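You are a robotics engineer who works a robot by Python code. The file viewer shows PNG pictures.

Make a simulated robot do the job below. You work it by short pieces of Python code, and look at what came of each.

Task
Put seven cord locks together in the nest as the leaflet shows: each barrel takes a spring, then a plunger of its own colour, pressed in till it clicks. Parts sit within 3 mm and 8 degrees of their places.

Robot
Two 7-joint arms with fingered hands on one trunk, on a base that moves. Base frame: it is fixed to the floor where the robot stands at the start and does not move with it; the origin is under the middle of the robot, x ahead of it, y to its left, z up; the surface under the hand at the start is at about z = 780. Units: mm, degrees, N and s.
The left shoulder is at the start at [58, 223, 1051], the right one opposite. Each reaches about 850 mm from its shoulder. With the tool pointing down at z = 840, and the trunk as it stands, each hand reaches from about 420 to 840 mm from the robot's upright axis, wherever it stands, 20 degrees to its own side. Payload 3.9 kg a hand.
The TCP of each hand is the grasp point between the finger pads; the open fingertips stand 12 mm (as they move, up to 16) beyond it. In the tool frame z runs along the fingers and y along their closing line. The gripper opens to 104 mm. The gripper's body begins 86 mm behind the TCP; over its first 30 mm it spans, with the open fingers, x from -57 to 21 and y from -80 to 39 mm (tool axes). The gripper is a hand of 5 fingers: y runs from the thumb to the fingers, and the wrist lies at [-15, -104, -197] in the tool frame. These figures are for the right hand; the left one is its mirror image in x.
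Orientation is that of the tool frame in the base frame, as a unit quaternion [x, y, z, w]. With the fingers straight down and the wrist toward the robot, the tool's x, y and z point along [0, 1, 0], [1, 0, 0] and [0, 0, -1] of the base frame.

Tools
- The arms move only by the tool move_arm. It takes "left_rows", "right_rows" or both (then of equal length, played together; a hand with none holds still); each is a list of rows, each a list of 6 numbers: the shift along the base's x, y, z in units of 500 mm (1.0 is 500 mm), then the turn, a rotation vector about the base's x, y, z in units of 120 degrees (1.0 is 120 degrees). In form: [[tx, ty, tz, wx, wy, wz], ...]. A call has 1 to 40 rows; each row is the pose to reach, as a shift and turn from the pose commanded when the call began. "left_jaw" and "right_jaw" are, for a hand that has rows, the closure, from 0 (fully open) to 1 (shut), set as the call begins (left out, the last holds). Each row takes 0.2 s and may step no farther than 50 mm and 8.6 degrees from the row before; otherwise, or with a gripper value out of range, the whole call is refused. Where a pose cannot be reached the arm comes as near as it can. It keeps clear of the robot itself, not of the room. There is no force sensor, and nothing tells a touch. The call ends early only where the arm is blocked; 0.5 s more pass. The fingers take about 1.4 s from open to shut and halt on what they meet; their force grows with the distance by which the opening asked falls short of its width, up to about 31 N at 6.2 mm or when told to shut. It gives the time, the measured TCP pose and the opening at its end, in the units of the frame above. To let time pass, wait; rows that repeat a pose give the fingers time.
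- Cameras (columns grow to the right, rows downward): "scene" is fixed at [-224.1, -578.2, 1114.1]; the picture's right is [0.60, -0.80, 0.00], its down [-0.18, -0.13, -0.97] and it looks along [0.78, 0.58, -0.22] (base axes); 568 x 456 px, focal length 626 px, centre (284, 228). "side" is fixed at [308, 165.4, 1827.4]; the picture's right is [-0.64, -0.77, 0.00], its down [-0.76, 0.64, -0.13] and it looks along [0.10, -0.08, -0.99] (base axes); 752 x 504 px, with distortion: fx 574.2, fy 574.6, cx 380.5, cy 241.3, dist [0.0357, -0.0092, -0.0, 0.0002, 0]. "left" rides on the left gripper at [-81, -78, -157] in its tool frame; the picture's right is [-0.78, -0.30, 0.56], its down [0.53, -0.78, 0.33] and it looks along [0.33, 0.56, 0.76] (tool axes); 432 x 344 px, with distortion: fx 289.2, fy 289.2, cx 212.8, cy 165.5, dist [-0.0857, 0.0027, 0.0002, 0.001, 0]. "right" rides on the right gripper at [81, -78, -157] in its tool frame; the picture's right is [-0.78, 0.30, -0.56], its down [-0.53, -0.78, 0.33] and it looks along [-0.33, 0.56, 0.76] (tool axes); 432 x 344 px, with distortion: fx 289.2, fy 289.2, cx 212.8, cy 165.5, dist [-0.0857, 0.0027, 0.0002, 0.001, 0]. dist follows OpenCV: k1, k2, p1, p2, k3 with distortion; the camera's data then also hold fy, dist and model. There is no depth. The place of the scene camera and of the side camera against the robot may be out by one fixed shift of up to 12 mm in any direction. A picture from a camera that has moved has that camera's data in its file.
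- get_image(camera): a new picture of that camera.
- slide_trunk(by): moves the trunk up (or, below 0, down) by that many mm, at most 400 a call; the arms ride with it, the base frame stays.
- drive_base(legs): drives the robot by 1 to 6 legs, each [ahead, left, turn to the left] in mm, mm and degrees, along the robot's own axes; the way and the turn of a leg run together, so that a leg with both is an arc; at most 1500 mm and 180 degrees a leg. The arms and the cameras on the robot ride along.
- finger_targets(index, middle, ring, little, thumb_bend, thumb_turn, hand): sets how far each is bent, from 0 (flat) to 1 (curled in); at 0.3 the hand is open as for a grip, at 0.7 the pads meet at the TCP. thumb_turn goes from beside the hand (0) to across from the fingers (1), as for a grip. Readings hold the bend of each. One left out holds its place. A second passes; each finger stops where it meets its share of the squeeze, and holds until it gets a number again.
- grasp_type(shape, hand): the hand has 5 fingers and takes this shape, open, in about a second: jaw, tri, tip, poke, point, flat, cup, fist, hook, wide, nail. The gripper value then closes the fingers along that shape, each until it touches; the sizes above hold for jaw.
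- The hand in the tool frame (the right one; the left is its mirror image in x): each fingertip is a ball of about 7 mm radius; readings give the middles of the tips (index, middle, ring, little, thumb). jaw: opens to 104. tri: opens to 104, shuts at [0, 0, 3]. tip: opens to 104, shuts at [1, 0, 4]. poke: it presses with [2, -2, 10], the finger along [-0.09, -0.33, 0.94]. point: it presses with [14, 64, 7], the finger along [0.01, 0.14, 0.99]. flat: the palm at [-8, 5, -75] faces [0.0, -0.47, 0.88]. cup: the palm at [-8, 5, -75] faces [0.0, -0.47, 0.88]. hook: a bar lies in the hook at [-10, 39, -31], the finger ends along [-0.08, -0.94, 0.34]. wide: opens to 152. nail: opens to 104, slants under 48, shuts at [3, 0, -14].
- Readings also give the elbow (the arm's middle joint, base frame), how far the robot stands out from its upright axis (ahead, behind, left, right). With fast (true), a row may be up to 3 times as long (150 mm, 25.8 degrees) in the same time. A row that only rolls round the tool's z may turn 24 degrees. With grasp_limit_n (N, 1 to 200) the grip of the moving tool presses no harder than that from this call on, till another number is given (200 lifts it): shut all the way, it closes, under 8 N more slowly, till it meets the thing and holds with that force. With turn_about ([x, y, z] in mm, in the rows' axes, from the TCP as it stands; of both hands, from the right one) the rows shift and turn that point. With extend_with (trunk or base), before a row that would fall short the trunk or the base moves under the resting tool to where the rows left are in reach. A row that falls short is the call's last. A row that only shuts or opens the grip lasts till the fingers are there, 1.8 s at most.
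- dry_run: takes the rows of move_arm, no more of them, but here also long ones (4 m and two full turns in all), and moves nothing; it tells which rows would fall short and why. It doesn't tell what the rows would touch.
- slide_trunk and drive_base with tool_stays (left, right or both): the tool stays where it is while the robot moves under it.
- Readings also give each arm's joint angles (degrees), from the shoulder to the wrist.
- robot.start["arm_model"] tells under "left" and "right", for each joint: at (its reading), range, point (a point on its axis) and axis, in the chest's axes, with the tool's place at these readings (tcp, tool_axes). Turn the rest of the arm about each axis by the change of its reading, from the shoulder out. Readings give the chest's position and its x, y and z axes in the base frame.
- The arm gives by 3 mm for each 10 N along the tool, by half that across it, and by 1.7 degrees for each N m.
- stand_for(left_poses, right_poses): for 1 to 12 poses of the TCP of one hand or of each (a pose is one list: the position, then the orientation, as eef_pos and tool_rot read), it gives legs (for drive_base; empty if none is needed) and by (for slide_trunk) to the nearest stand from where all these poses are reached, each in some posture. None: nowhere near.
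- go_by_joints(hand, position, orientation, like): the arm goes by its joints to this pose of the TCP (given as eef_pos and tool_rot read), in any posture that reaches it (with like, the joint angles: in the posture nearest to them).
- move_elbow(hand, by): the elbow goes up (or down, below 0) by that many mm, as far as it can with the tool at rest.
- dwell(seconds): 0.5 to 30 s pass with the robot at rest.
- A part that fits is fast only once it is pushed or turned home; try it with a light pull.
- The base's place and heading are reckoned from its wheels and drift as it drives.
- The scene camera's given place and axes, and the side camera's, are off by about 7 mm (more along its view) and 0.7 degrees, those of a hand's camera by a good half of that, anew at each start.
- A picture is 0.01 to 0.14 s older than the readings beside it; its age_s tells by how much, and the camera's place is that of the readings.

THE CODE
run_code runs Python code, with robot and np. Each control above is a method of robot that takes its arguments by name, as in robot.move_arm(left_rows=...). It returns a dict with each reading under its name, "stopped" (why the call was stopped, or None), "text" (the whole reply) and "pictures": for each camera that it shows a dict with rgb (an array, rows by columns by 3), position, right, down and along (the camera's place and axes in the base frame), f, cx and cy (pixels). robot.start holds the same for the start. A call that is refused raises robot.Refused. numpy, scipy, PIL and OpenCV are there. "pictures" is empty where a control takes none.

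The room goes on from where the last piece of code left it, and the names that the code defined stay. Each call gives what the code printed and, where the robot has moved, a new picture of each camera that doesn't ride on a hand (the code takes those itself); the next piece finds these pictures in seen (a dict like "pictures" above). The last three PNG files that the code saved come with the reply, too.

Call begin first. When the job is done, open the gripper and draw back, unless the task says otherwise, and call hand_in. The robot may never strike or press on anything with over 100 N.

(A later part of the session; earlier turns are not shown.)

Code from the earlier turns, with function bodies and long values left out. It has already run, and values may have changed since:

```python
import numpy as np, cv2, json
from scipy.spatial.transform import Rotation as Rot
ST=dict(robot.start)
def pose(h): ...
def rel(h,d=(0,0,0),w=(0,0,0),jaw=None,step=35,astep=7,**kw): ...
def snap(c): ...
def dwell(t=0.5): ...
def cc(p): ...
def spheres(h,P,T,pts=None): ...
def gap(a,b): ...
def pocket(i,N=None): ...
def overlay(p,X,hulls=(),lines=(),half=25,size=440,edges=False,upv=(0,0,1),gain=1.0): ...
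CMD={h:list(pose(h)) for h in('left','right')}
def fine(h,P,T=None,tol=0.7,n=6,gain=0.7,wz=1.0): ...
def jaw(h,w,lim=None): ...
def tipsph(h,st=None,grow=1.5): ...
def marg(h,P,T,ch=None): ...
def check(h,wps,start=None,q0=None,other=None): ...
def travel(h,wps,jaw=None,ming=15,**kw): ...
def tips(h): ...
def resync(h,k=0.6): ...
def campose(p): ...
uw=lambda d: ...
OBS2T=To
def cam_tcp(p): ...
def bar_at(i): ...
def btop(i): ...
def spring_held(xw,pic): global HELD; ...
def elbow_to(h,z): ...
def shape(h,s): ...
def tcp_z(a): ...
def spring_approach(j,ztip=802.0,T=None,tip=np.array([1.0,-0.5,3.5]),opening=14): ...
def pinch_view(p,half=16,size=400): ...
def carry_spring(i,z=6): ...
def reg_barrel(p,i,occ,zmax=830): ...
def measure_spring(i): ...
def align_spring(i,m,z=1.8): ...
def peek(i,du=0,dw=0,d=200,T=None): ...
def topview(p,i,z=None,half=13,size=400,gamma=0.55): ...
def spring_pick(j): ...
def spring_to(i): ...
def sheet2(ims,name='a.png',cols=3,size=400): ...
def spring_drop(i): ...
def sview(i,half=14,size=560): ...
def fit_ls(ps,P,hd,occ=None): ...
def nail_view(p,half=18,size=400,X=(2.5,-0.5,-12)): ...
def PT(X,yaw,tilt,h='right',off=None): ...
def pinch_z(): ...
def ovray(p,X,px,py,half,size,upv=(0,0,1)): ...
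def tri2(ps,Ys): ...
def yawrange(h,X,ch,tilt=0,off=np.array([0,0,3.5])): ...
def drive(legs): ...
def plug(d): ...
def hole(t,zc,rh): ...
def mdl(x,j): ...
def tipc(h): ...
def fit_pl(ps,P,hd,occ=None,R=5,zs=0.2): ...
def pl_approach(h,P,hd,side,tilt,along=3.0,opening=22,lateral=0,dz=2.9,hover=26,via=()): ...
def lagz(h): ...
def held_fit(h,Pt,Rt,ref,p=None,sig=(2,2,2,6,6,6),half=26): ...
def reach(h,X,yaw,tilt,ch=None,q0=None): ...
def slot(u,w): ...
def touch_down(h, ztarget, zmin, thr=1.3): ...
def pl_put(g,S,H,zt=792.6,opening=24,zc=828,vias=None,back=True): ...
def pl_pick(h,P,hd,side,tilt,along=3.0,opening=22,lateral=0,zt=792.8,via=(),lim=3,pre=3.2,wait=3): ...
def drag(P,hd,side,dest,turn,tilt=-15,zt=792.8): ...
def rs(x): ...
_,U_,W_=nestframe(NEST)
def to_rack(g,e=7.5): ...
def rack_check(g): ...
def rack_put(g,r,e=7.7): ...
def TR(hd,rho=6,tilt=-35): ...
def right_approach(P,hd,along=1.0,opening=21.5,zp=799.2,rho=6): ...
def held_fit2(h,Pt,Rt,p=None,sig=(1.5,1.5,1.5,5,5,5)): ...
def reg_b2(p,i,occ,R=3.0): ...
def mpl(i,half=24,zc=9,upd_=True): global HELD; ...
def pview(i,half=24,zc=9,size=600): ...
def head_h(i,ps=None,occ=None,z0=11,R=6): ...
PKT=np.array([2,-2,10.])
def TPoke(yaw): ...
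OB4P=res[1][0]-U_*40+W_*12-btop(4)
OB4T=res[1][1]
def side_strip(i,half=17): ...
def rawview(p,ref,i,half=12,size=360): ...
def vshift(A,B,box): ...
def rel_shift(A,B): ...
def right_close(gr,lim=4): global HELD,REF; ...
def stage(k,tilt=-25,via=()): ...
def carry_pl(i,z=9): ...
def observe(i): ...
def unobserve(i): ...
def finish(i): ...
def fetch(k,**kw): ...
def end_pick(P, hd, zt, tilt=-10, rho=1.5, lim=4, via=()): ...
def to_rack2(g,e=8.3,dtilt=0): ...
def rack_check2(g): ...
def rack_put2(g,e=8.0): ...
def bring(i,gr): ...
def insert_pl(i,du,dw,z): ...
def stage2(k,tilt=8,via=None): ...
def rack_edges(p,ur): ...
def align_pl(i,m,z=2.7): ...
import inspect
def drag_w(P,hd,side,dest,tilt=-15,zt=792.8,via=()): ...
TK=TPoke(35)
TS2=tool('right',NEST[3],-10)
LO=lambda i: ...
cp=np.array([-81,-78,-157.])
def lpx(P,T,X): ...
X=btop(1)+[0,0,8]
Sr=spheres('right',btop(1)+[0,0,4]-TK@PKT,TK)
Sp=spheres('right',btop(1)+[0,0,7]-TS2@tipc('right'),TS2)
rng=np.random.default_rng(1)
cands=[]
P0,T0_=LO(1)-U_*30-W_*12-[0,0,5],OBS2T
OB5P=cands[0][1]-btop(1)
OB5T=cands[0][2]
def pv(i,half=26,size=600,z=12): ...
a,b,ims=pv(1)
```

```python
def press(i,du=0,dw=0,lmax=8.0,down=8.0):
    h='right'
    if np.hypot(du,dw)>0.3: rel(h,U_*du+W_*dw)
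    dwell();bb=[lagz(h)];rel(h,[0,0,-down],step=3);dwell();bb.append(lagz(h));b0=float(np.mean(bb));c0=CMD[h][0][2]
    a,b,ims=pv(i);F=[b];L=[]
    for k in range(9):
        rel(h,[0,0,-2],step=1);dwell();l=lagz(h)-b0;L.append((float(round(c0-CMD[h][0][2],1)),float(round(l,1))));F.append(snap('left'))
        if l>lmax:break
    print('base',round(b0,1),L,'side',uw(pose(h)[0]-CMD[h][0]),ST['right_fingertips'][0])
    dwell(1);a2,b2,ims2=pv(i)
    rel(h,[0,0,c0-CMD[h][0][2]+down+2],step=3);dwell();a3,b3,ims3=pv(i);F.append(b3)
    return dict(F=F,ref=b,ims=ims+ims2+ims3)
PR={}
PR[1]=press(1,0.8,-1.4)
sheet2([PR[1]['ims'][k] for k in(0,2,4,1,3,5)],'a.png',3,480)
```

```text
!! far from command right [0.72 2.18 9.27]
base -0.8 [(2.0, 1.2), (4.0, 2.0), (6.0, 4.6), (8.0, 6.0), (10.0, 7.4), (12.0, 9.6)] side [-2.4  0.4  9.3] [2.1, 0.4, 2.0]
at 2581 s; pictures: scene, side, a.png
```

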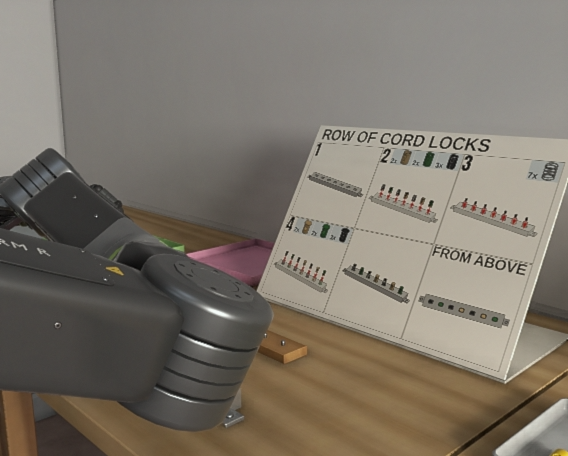

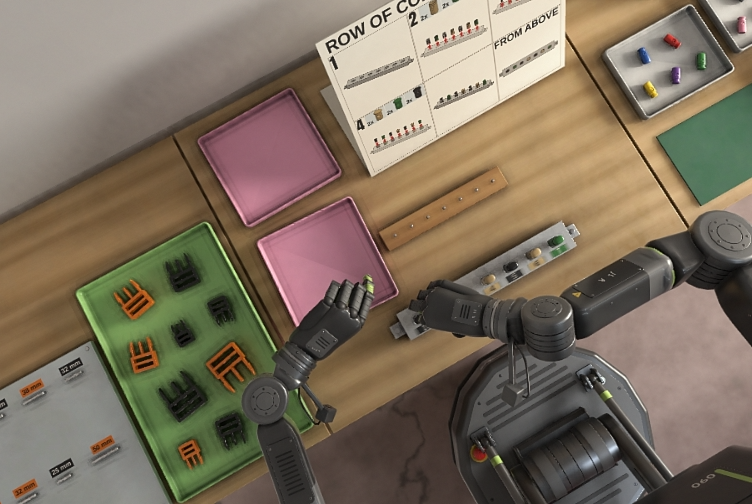

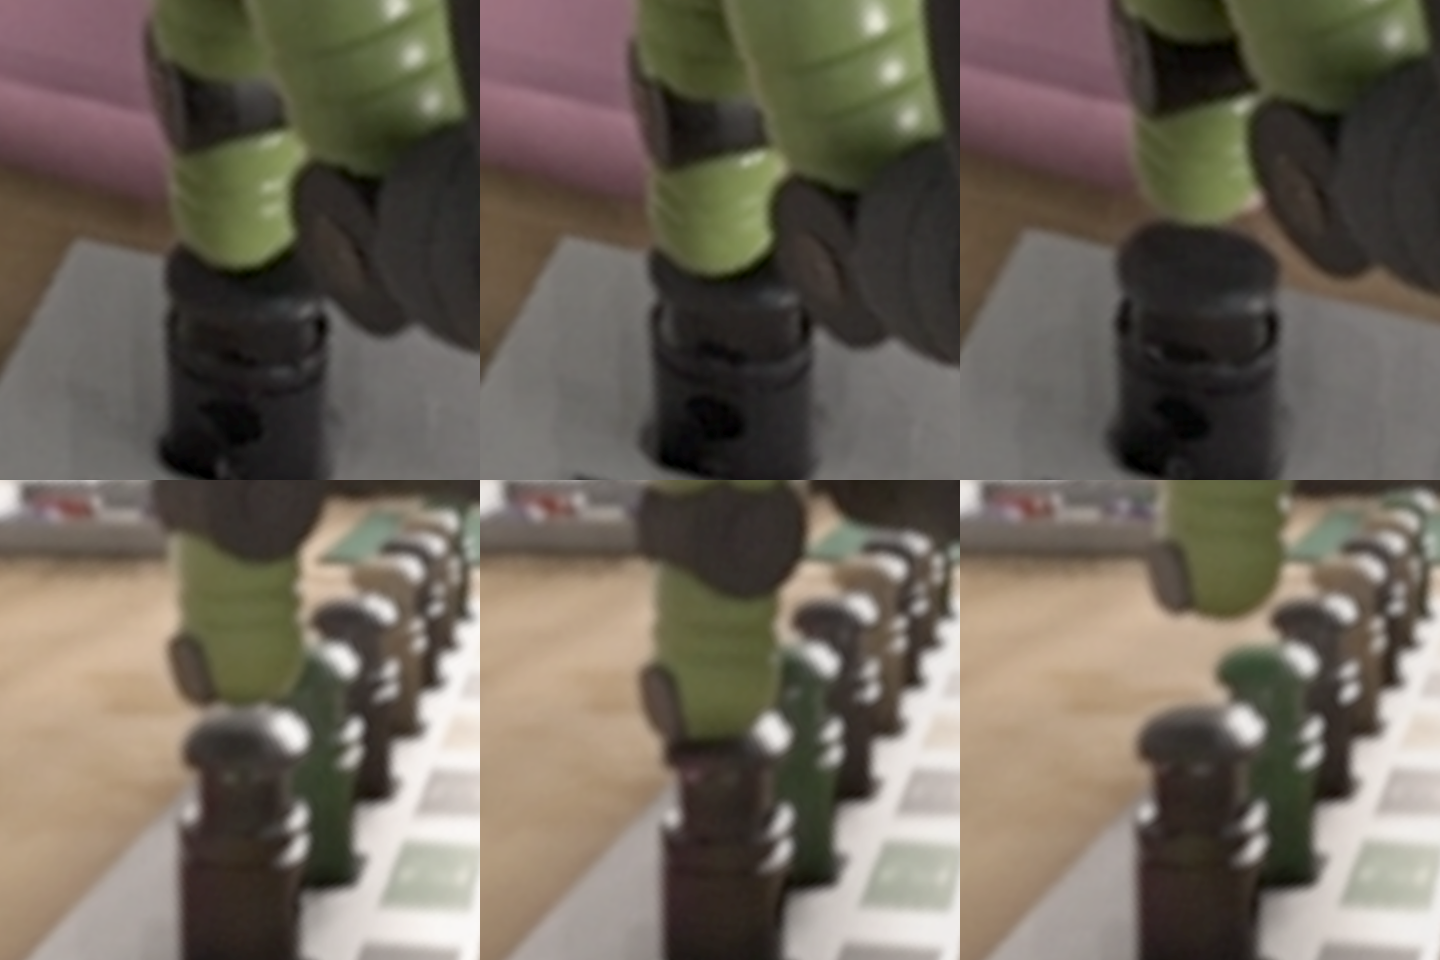

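```python
def click_shift(i,half=14,size=420):
    R_=PR[i];ref=R_['ref'];V=[]
    for p in (R_['F'][0],R_['F'][-1]):
        q=dict(ref);q['rgb']=p['rgb'];V.append(overlay(q,btop(i)+[0,0,3],half=half,size=size,gain=1.3))
    k=size/(2*half);c=size//2
    hb=(int(c-9*k),int(c+9*k),int(c-7*k),int(c-1.0*k));bb=(int(c-9*k),int(c+9*k),int(c+3*k),int(c+11*k))
    s1=vshift(V[0],V[1],hb);s2=vshift(V[0],V[1],bb);print('head',s1,'barrel',s2,'rise mm',round((s2[0]-s1[0])/k,2));return V
V=click_shift(1)
def next_pocket(i):
    # move the leading hand first
    G=btop(i)+[0,0,21]-TK@PKT+U_*1.2+W_*0.0;Gl=btop(i)+OB5P
    right_first=(G-CMD['right'][0])@U_>0
    def r(): print(travel('right',[(np.r_[CMD['right'][0][:2],G[2]+10],TK),(G+[0,0,10],TK),(G,TK)],step=14),ST['right_elbow'])
    def l(): travel('left',[(Gl,OB5T)],step=16)
    (r(),l()) if right_first else (l(),r())
    dwell();a,b,ims=pv(i);print(uw(tips('right')[0]-btop(i)));return ims
ims=next_pocket(2)
sheet2(V+ims,'a.png',4,450)
```

```text
head (-9, -8, 0.99) barrel (2, -4, 1.0) rise mm 0.73
{'hand': 48, 'leaf': 248, 'low': 84, 'marg': 32, 'ikerr': 0, 'cam': 409} [43.9, -320.8, 940.7]
[ 0.  -0.8 27.3]
at 2585 s; pictures: scene, side, a.png
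```

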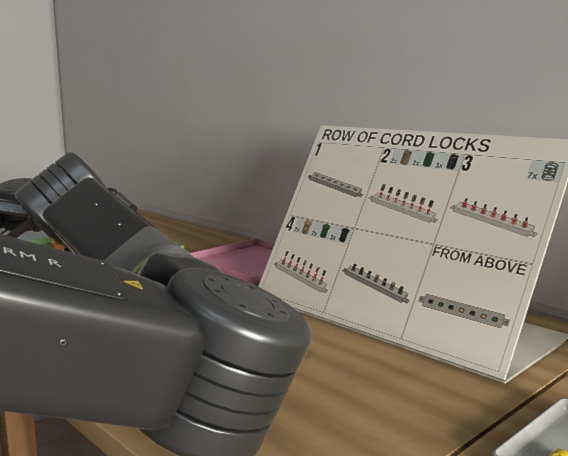

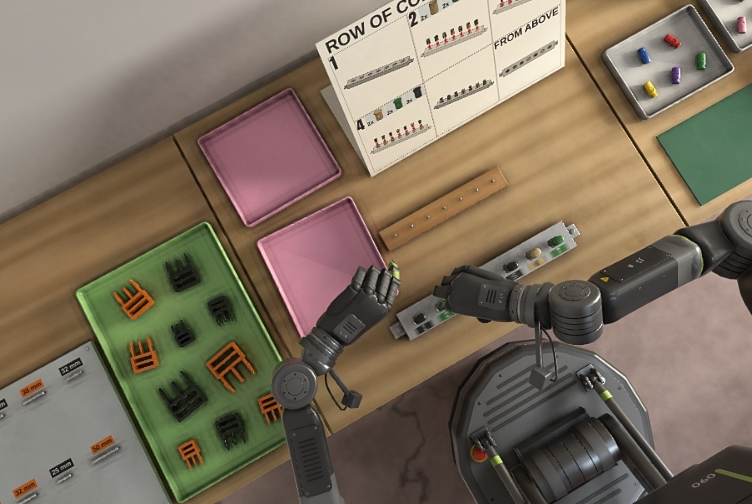

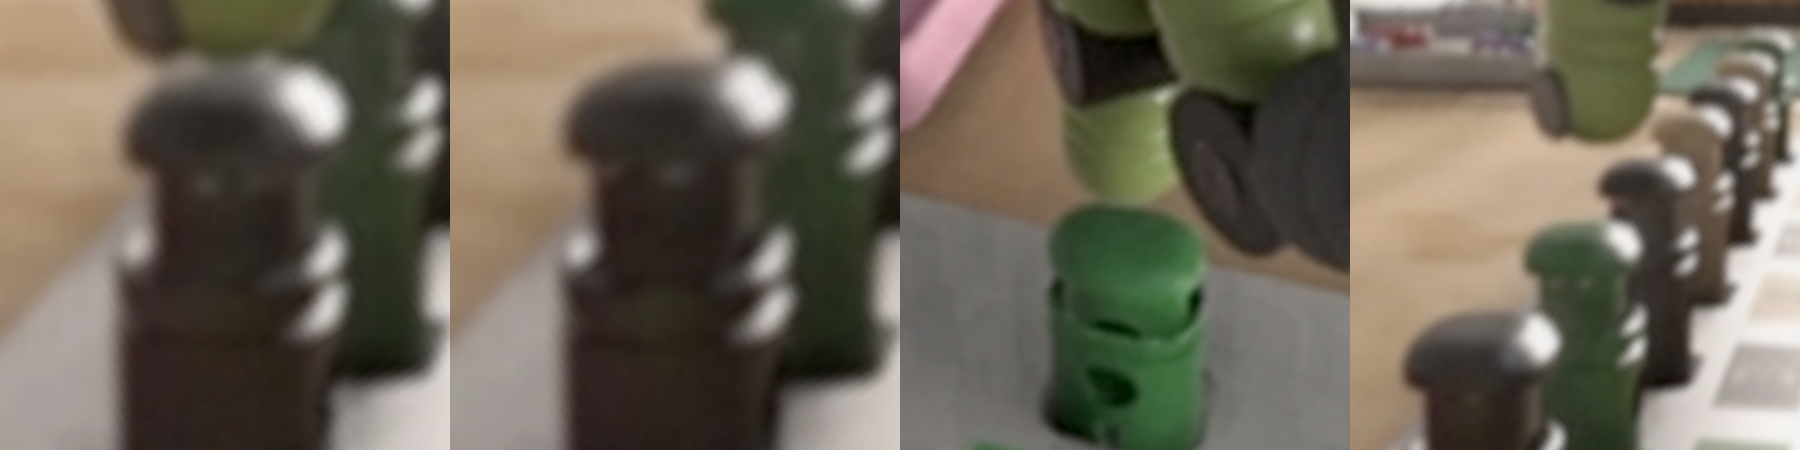

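```python
PR[2]=press(2,0.6,1.2,lmax=7.0)
V=click_shift(2)
ims=next_pocket(3)
sheet2(PR[2]['ims'][2:4]+ims,'a.png',4,450)
```

```text
base -0.2 [(2.0, 0.2), (4.0, 1.6), (6.0, 2.7), (8.0, 5.3), (10.0, 7.5)] side [-1.2  1.1  7.6] [2.3, 0.8, 3.1]
head (-8, 8, 0.99) barrel (4, 7, 0.99) rise mm 0.8
{'hand': 45, 'leaf': 248, 'low': 90, 'marg': 30, 'ikerr': 0, 'cam': 366} [18.9, -365.4, 941.1]
[ 2.9 -2.  28.7]
at 2600 s; pictures: scene, side, a.png
```

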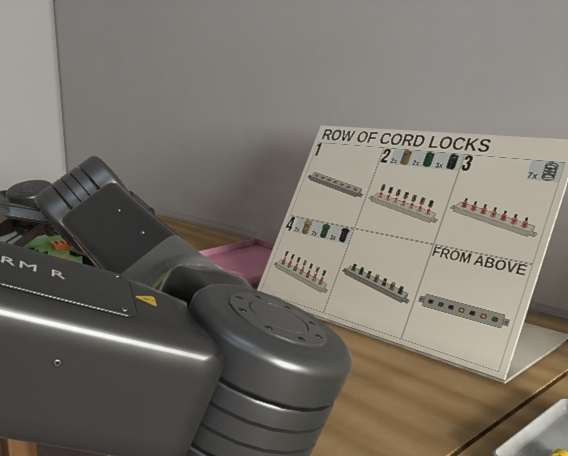

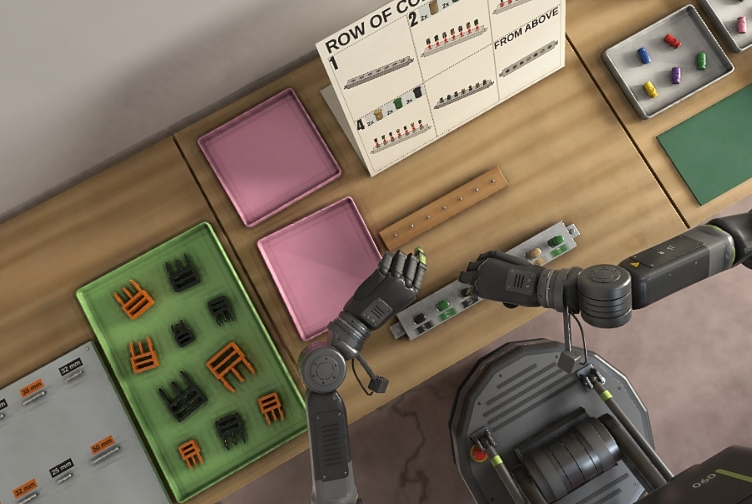

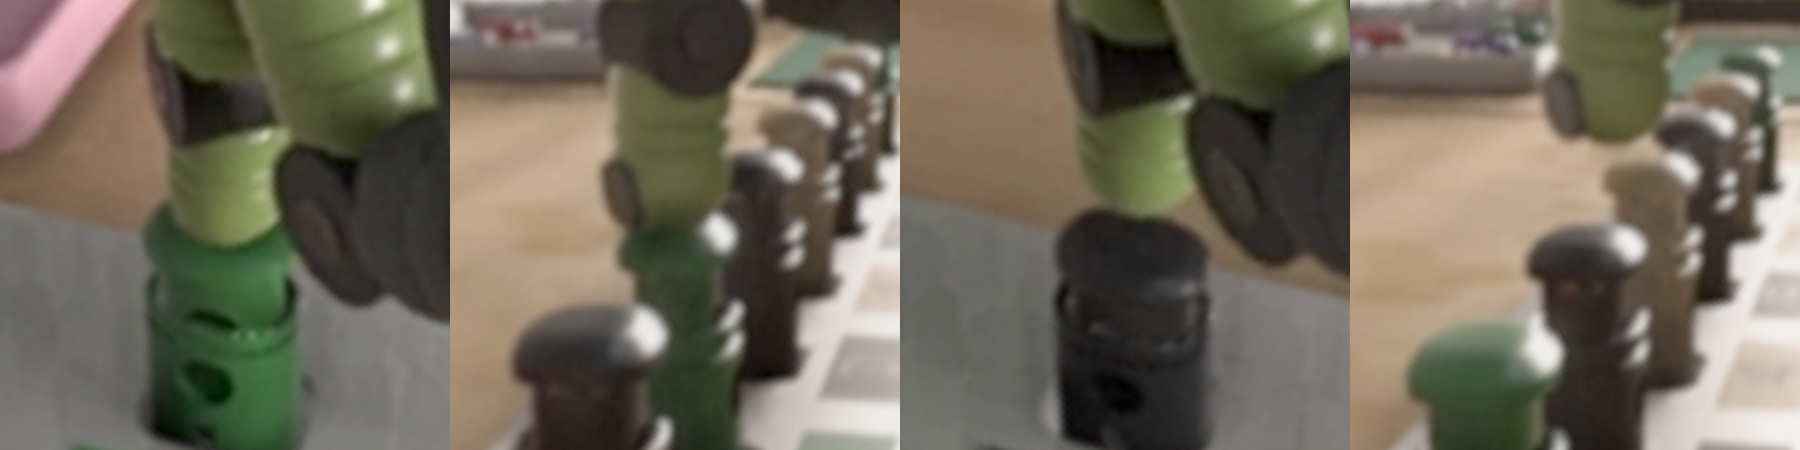

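```python
PR[3]=press(3,-0.6,2.1,lmax=7.0)
V=click_shift(3)
ims=next_pocket(5)
sheet2(PR[3]['ims'][2:4]+ims,'a.png',4,450)
```

```text
base -0.9 [(2.0, 1.6), (4.0, 2.0), (6.0, 3.2), (8.0, 4.8), (10.0, 6.6), (12.0, 8.2)] side [-1.1  1.9  7.3] [2.6, -0.6, 2.6]
head (-7, -1, 1.0) barrel (2, -2, 1.0) rise mm 0.6
{'hand': 44, 'leaf': 248, 'low': 96, 'marg': 23, 'ikerr': 0, 'cam': 277} [-37.1, -440.0, 964.2]
[ 1.9  0.9 30.2]
at 2622 s; pictures: scene, side, a.png
```

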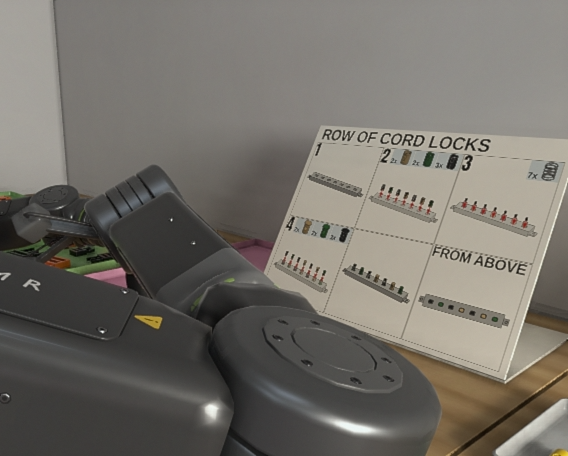

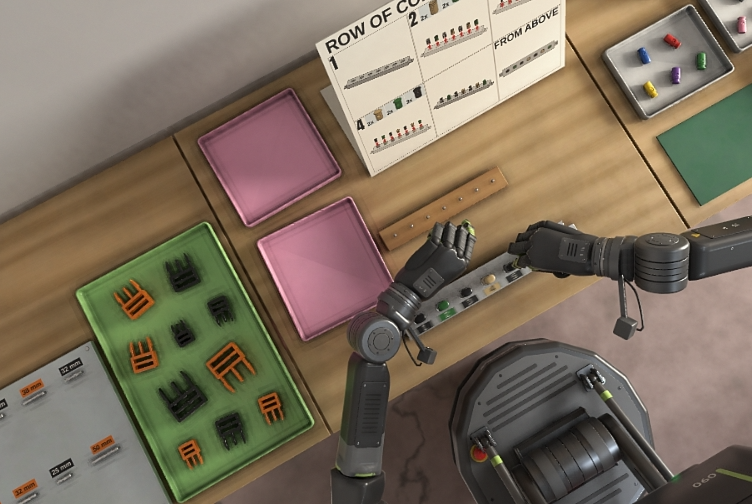

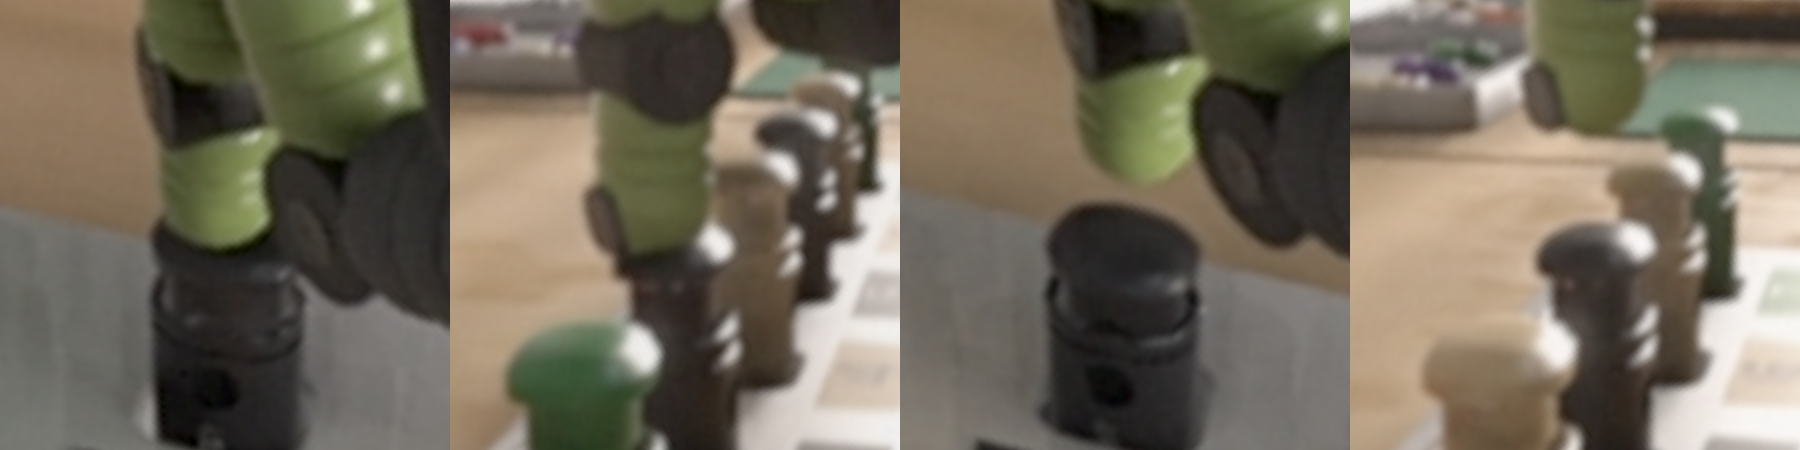

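```python
PR[5]=press(5,-1.6,-0.8,lmax=7.0,down=9)
V=click_shift(5)
ims=next_pocket(6)
sheet2(PR[5]['ims'][2:4]+ims,'a.png',4,450)
```

```text
base 0.3 [(2.0, -0.1), (4.0, 1.6), (6.0, 2.6), (8.0, 5.3), (10.0, 6.0), (12.0, 7.9)] side [-1.7  0.6  8.5] [2.1, 0.2, 3.4]
head (-7, -7, 1.0) barrel (1, -3, 0.99) rise mm 0.53
{'hand': 47, 'leaf': 248, 'low': 144, 'marg': 22, 'ikerr': 0, 'cam': 233} [-72.5, -467.7, 977.1]
[ 0.1  1.7 28.3]
at 2641 s; pictures: scene, side, a.png
```

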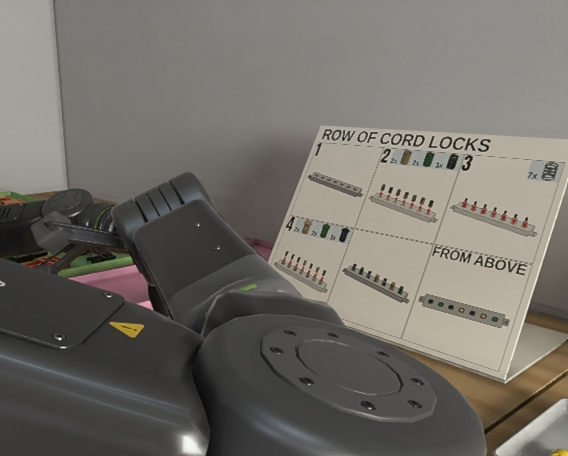

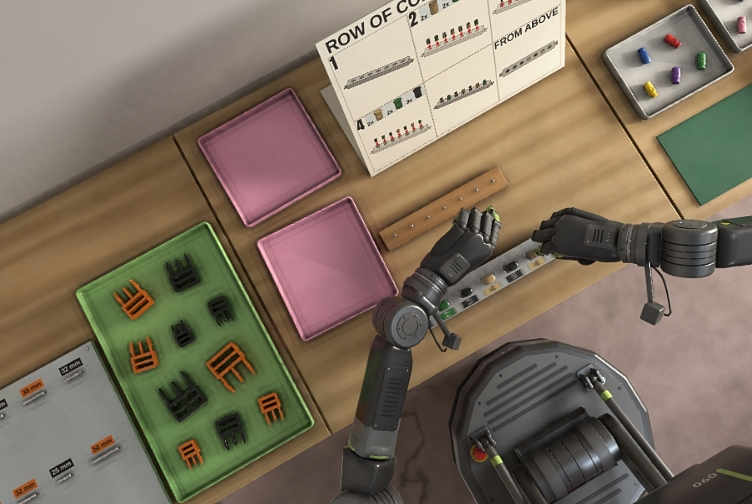

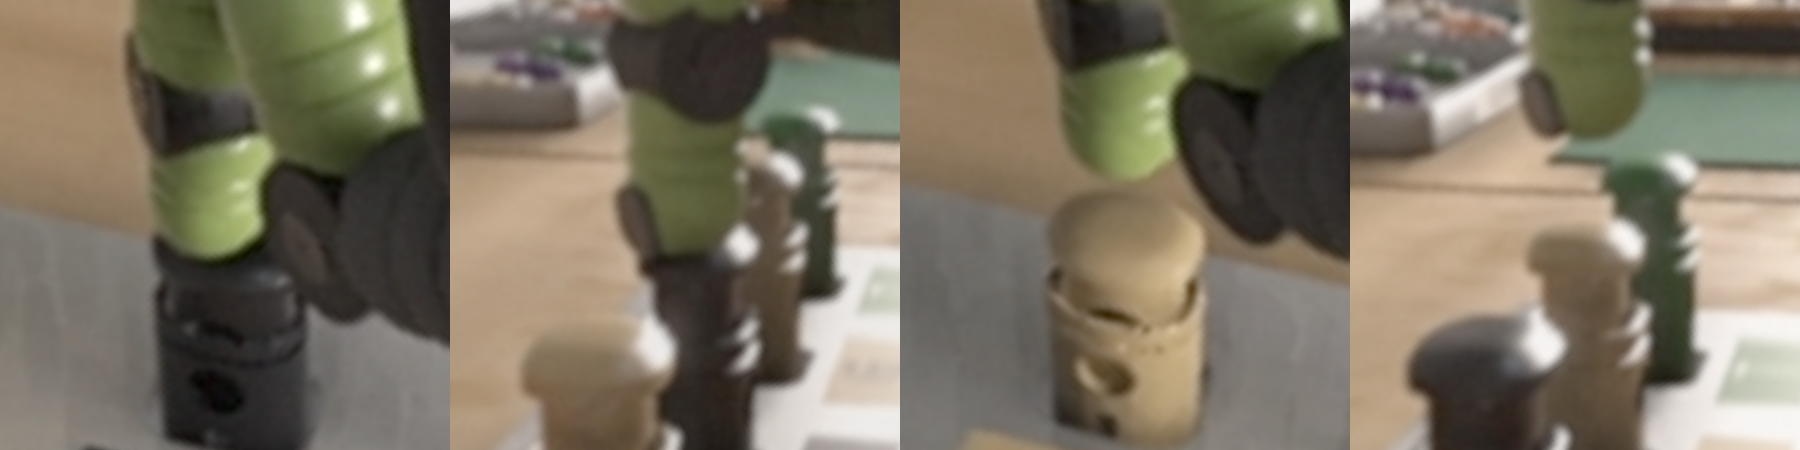

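```python
PR[6]=press(6,1.2,-0.6,lmax=7.0,down=8)
V=click_shift(6)
ims=next_pocket(7)
sheet2(PR[6]['ims'][2:4]+ims,'a.png',4,450)
```

```text
base -0.6 [(2.0, -0.6), (4.0, 1.5), (6.0, 2.8), (8.0, 4.6), (10.0, 6.4), (12.0, 8.6)] side [-0.7  1.2  8.2] [2.7, 1.4, 3.4]
head (-6, 0, 0.99) barrel (2, -2, 1.0) rise mm 0.53
{'hand': 47, 'leaf': 248, 'low': 144, 'marg': 21, 'ikerr': 0, 'cam': 187} [-111.1, -492.6, 996.1]
[ 1.3  0.3 30.1]
at 2659 s; pictures: scene, side, a.png
```

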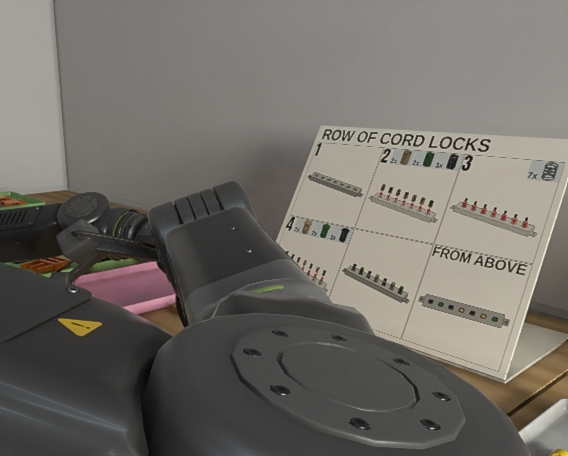

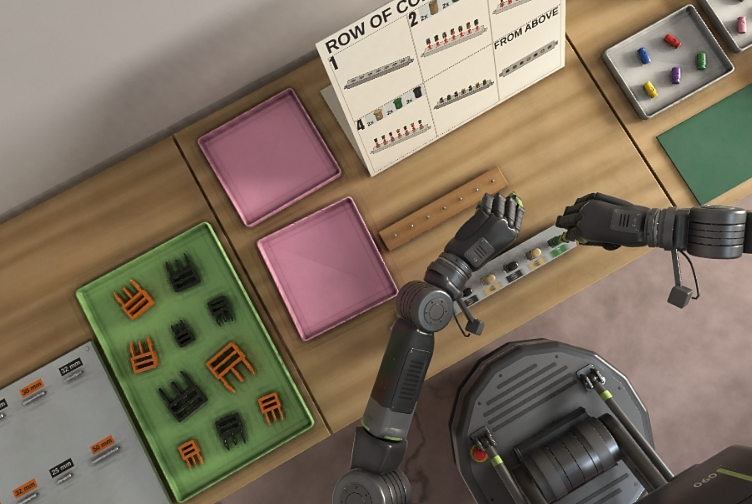

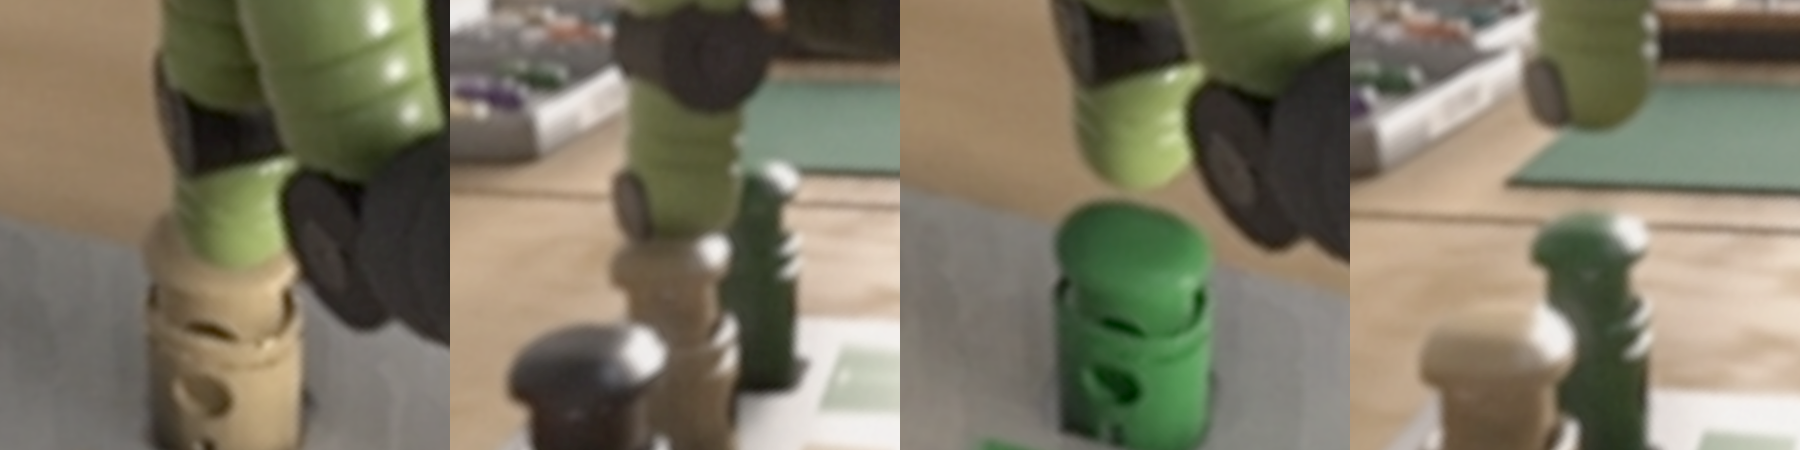

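```python
PR[7]=press(7,0,0,lmax=7.0,down=9)
V=click_shift(7)
print(ST['right_elbow'])
sheet2(PR[7]['ims'][2:6],'a.png',4,450)
G7=btop(7)+[0,0,7.3]-TS2@tipc('right')
print(tipc('right'), check('right',[(CMD['right'][0]+[0,0,25],TK),(G7+[0,0,50],TS2),(G7,TS2)]))
```

```text
!! far from command right [0.29 1.4  8.89]
base -0.6 [(2.0, 0.0), (4.0, 2.0), (6.0, 4.3), (8.0, 5.2), (10.0, 7.0), (12.0, 9.2)] side [-1.4  0.   8.8] [1.7, 3.9, 4.4]
head (-9, 1, 1.0) barrel (0, -1, 1.0) rise mm 0.6
[-105.5, -491.0, 993.7]
[ 1.  -0.5  3.5] {'hand': 42, 'leaf': 235, 'low': 145, 'marg': 17, 'ikerr': 0, 'cam': 183}
at 2673 s; pictures: scene, side, a.png
```

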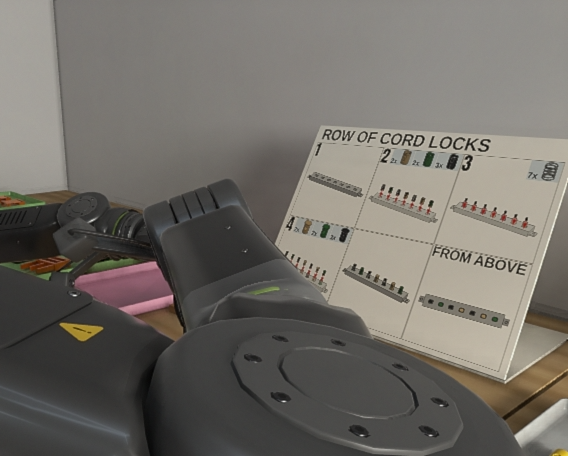

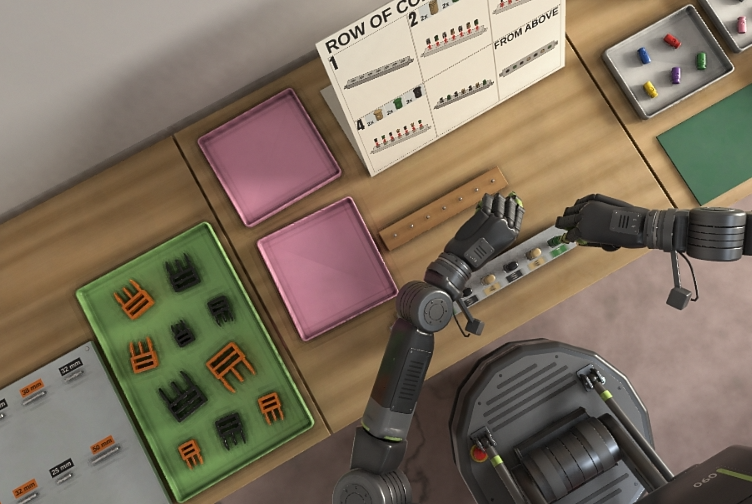

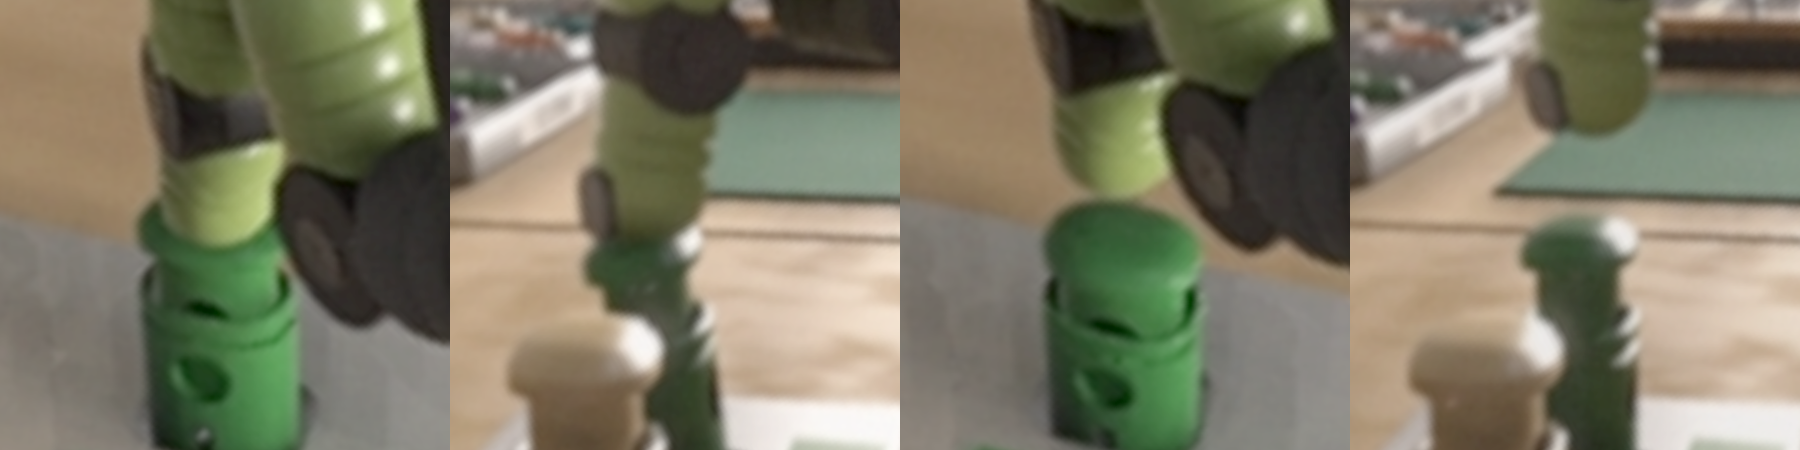

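```python
Gp=lambda i:btop(i)+[0,0,7.3]-TS2@tipc('right')
print(travel('right',[(CMD['right'][0]+[0,0,25],TK),(Gp(7)+[0,0,50],TS2)],step=20),ST['right_elbow'])
shape('right','tip');jaw('right',23,8);dwell(1)
def pull_place(i):
    G=Gp(i);Gl=btop(i)+OB5P
    if np.linalg.norm(CMD['left'][0]-Gl)>5: travel('left',[(Gl,OB5T)],step=16)
    print(travel('right',[(np.r_[CMD['right'][0][:2],G[2]+30],TS2),(G+[0,0,30],TS2),(G+[0,0,14],TS2)],step=14))
    fine('right',G+[0,0,14],TS2,0.9,3);resync('right');rel('right',[0,0,G[2]-CMD['right'][0][2]-lagz('right')*0.6],step=3);dwell()
    print(uw(tips('right')[0]-btop(i)),uw(tips('right')[1]-btop(i)));return pv(i,z=4)[2]
ims=pull_place(7);sheet2(ims,'a.png',2,600)
```

```text
{'hand': 42, 'leaf': 252, 'low': 171, 'marg': 17, 'ikerr': 0, 'cam': 183} [-24.5, -440.5, 1002.3]
{'hand': 48, 'leaf': 239, 'low': 159, 'marg': 20, 'ikerr': 0, 'cam': 262}
[ 0.5 19.3  7.3] [  0.6 -19.1   8.8]
at 2685 s; pictures: scene, side, a.png
```

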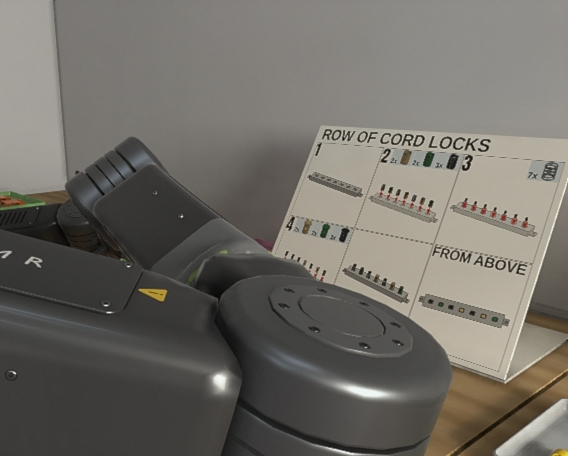

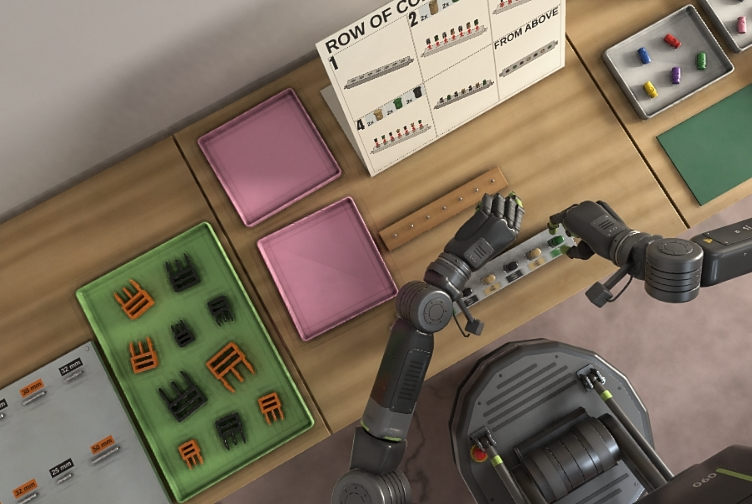

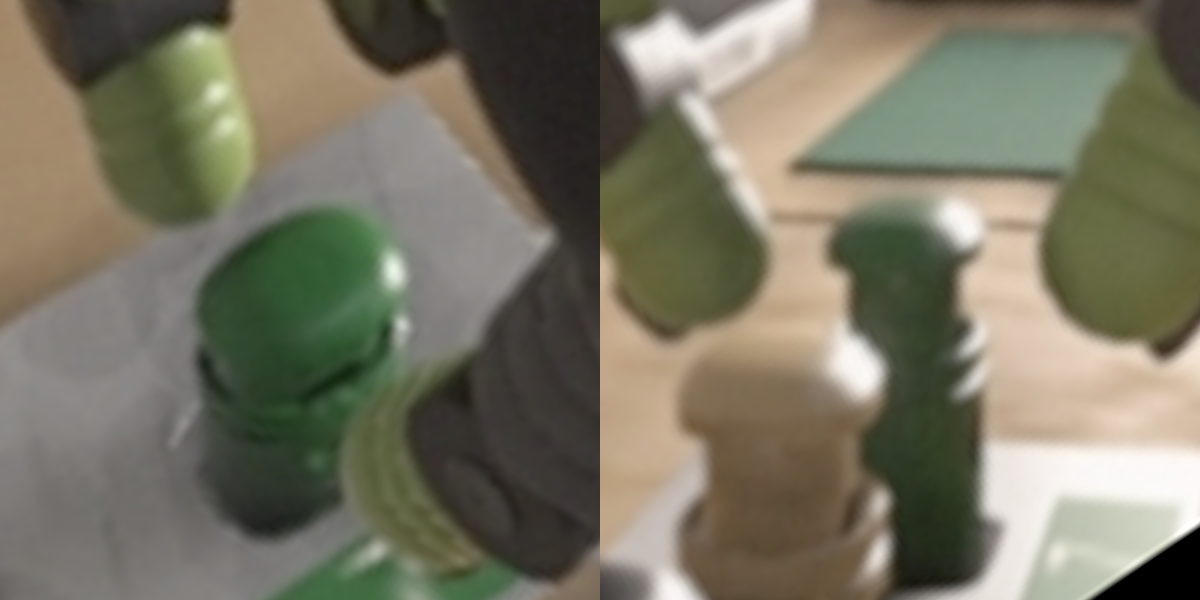

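```python
def pull(i,dw=0,dz=0,du=0):
    h='right'
    if np.linalg.norm([dw,dz,du])>0.3: rel(h,W_*dw+U_*du+[0,0,dz]);dwell()
    f_=snap('left')
    jaw(h,0,3);dwell(2);f0=snap('left');l0=lagz(h);ft=ST['right_fingertips'];s0=round(ft[0][1]-ft[4][1],1)
    rel(h,[0,0,3.2],step=1);dwell();f1=snap('left');l1=lagz(h)
    rel(h,[0,0,-3.9],step=1);dwell();jaw(h,23,8);dwell(1);rel(h,[0,0,30],step=5);dwell();f3=snap('left')
    ref=cc(f0);V=[]
    for p in(f_,f0,f1,f3):
        q=dict(ref);q['rgb']=p['rgb'];V.append(overlay(q,btop(i)+[0,0,-4],half=22,size=440,gain=1.4))
    print('sep',s0,'lag',l0,l1)
    return V
PU={}
PU[7]=pull(7)
ims=pull_place(6)
sheet2(PU[7]+ims,'a.png',4,440)
```

```text
sep 25.7 lag 1.2 -0.5
{'hand': 46, 'leaf': 239, 'low': 144, 'marg': 20, 'ikerr': 0, 'cam': 264}
[ 3.2 19.5  9.1] [  2.4 -18.7   8.7]
at 2703 s; pictures: scene, side, a.png
```

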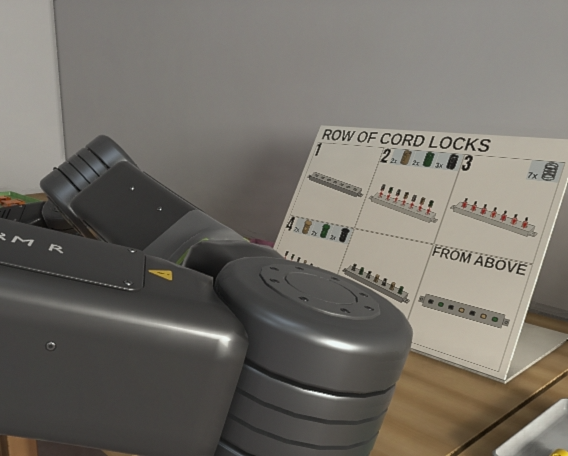

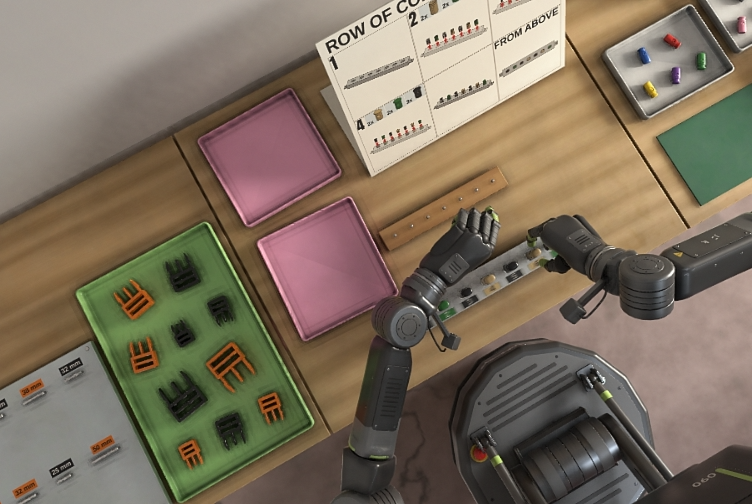

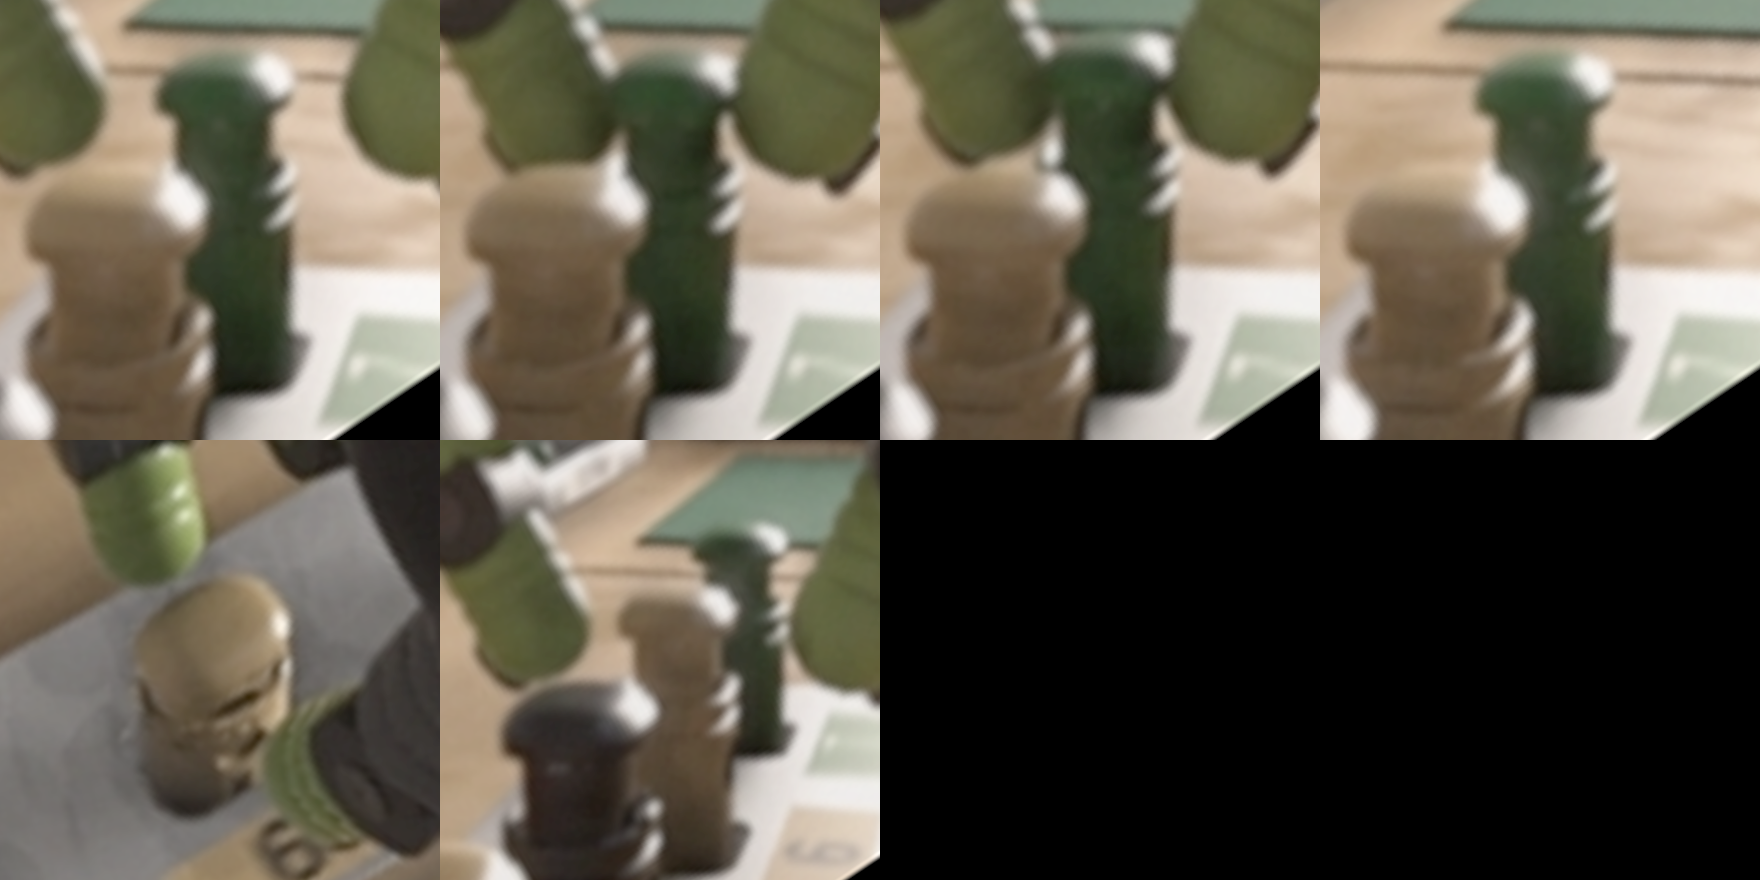

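```python
PU[6]=pull(6,dw=1.4,du=-2.0)
ims=pull_place(5)
sheet2(PU[6]+ims,'a.png',4,440)
```

```text
sep 25.3 lag 0.2 -0.2
{'hand': 46, 'leaf': 239, 'low': 138, 'marg': 23, 'ikerr': 0, 'cam': 312}
[ 1.7 18.2  8.8] [  1.5 -20.8   8.3]
at 2723 s; pictures: scene, side, a.png
```

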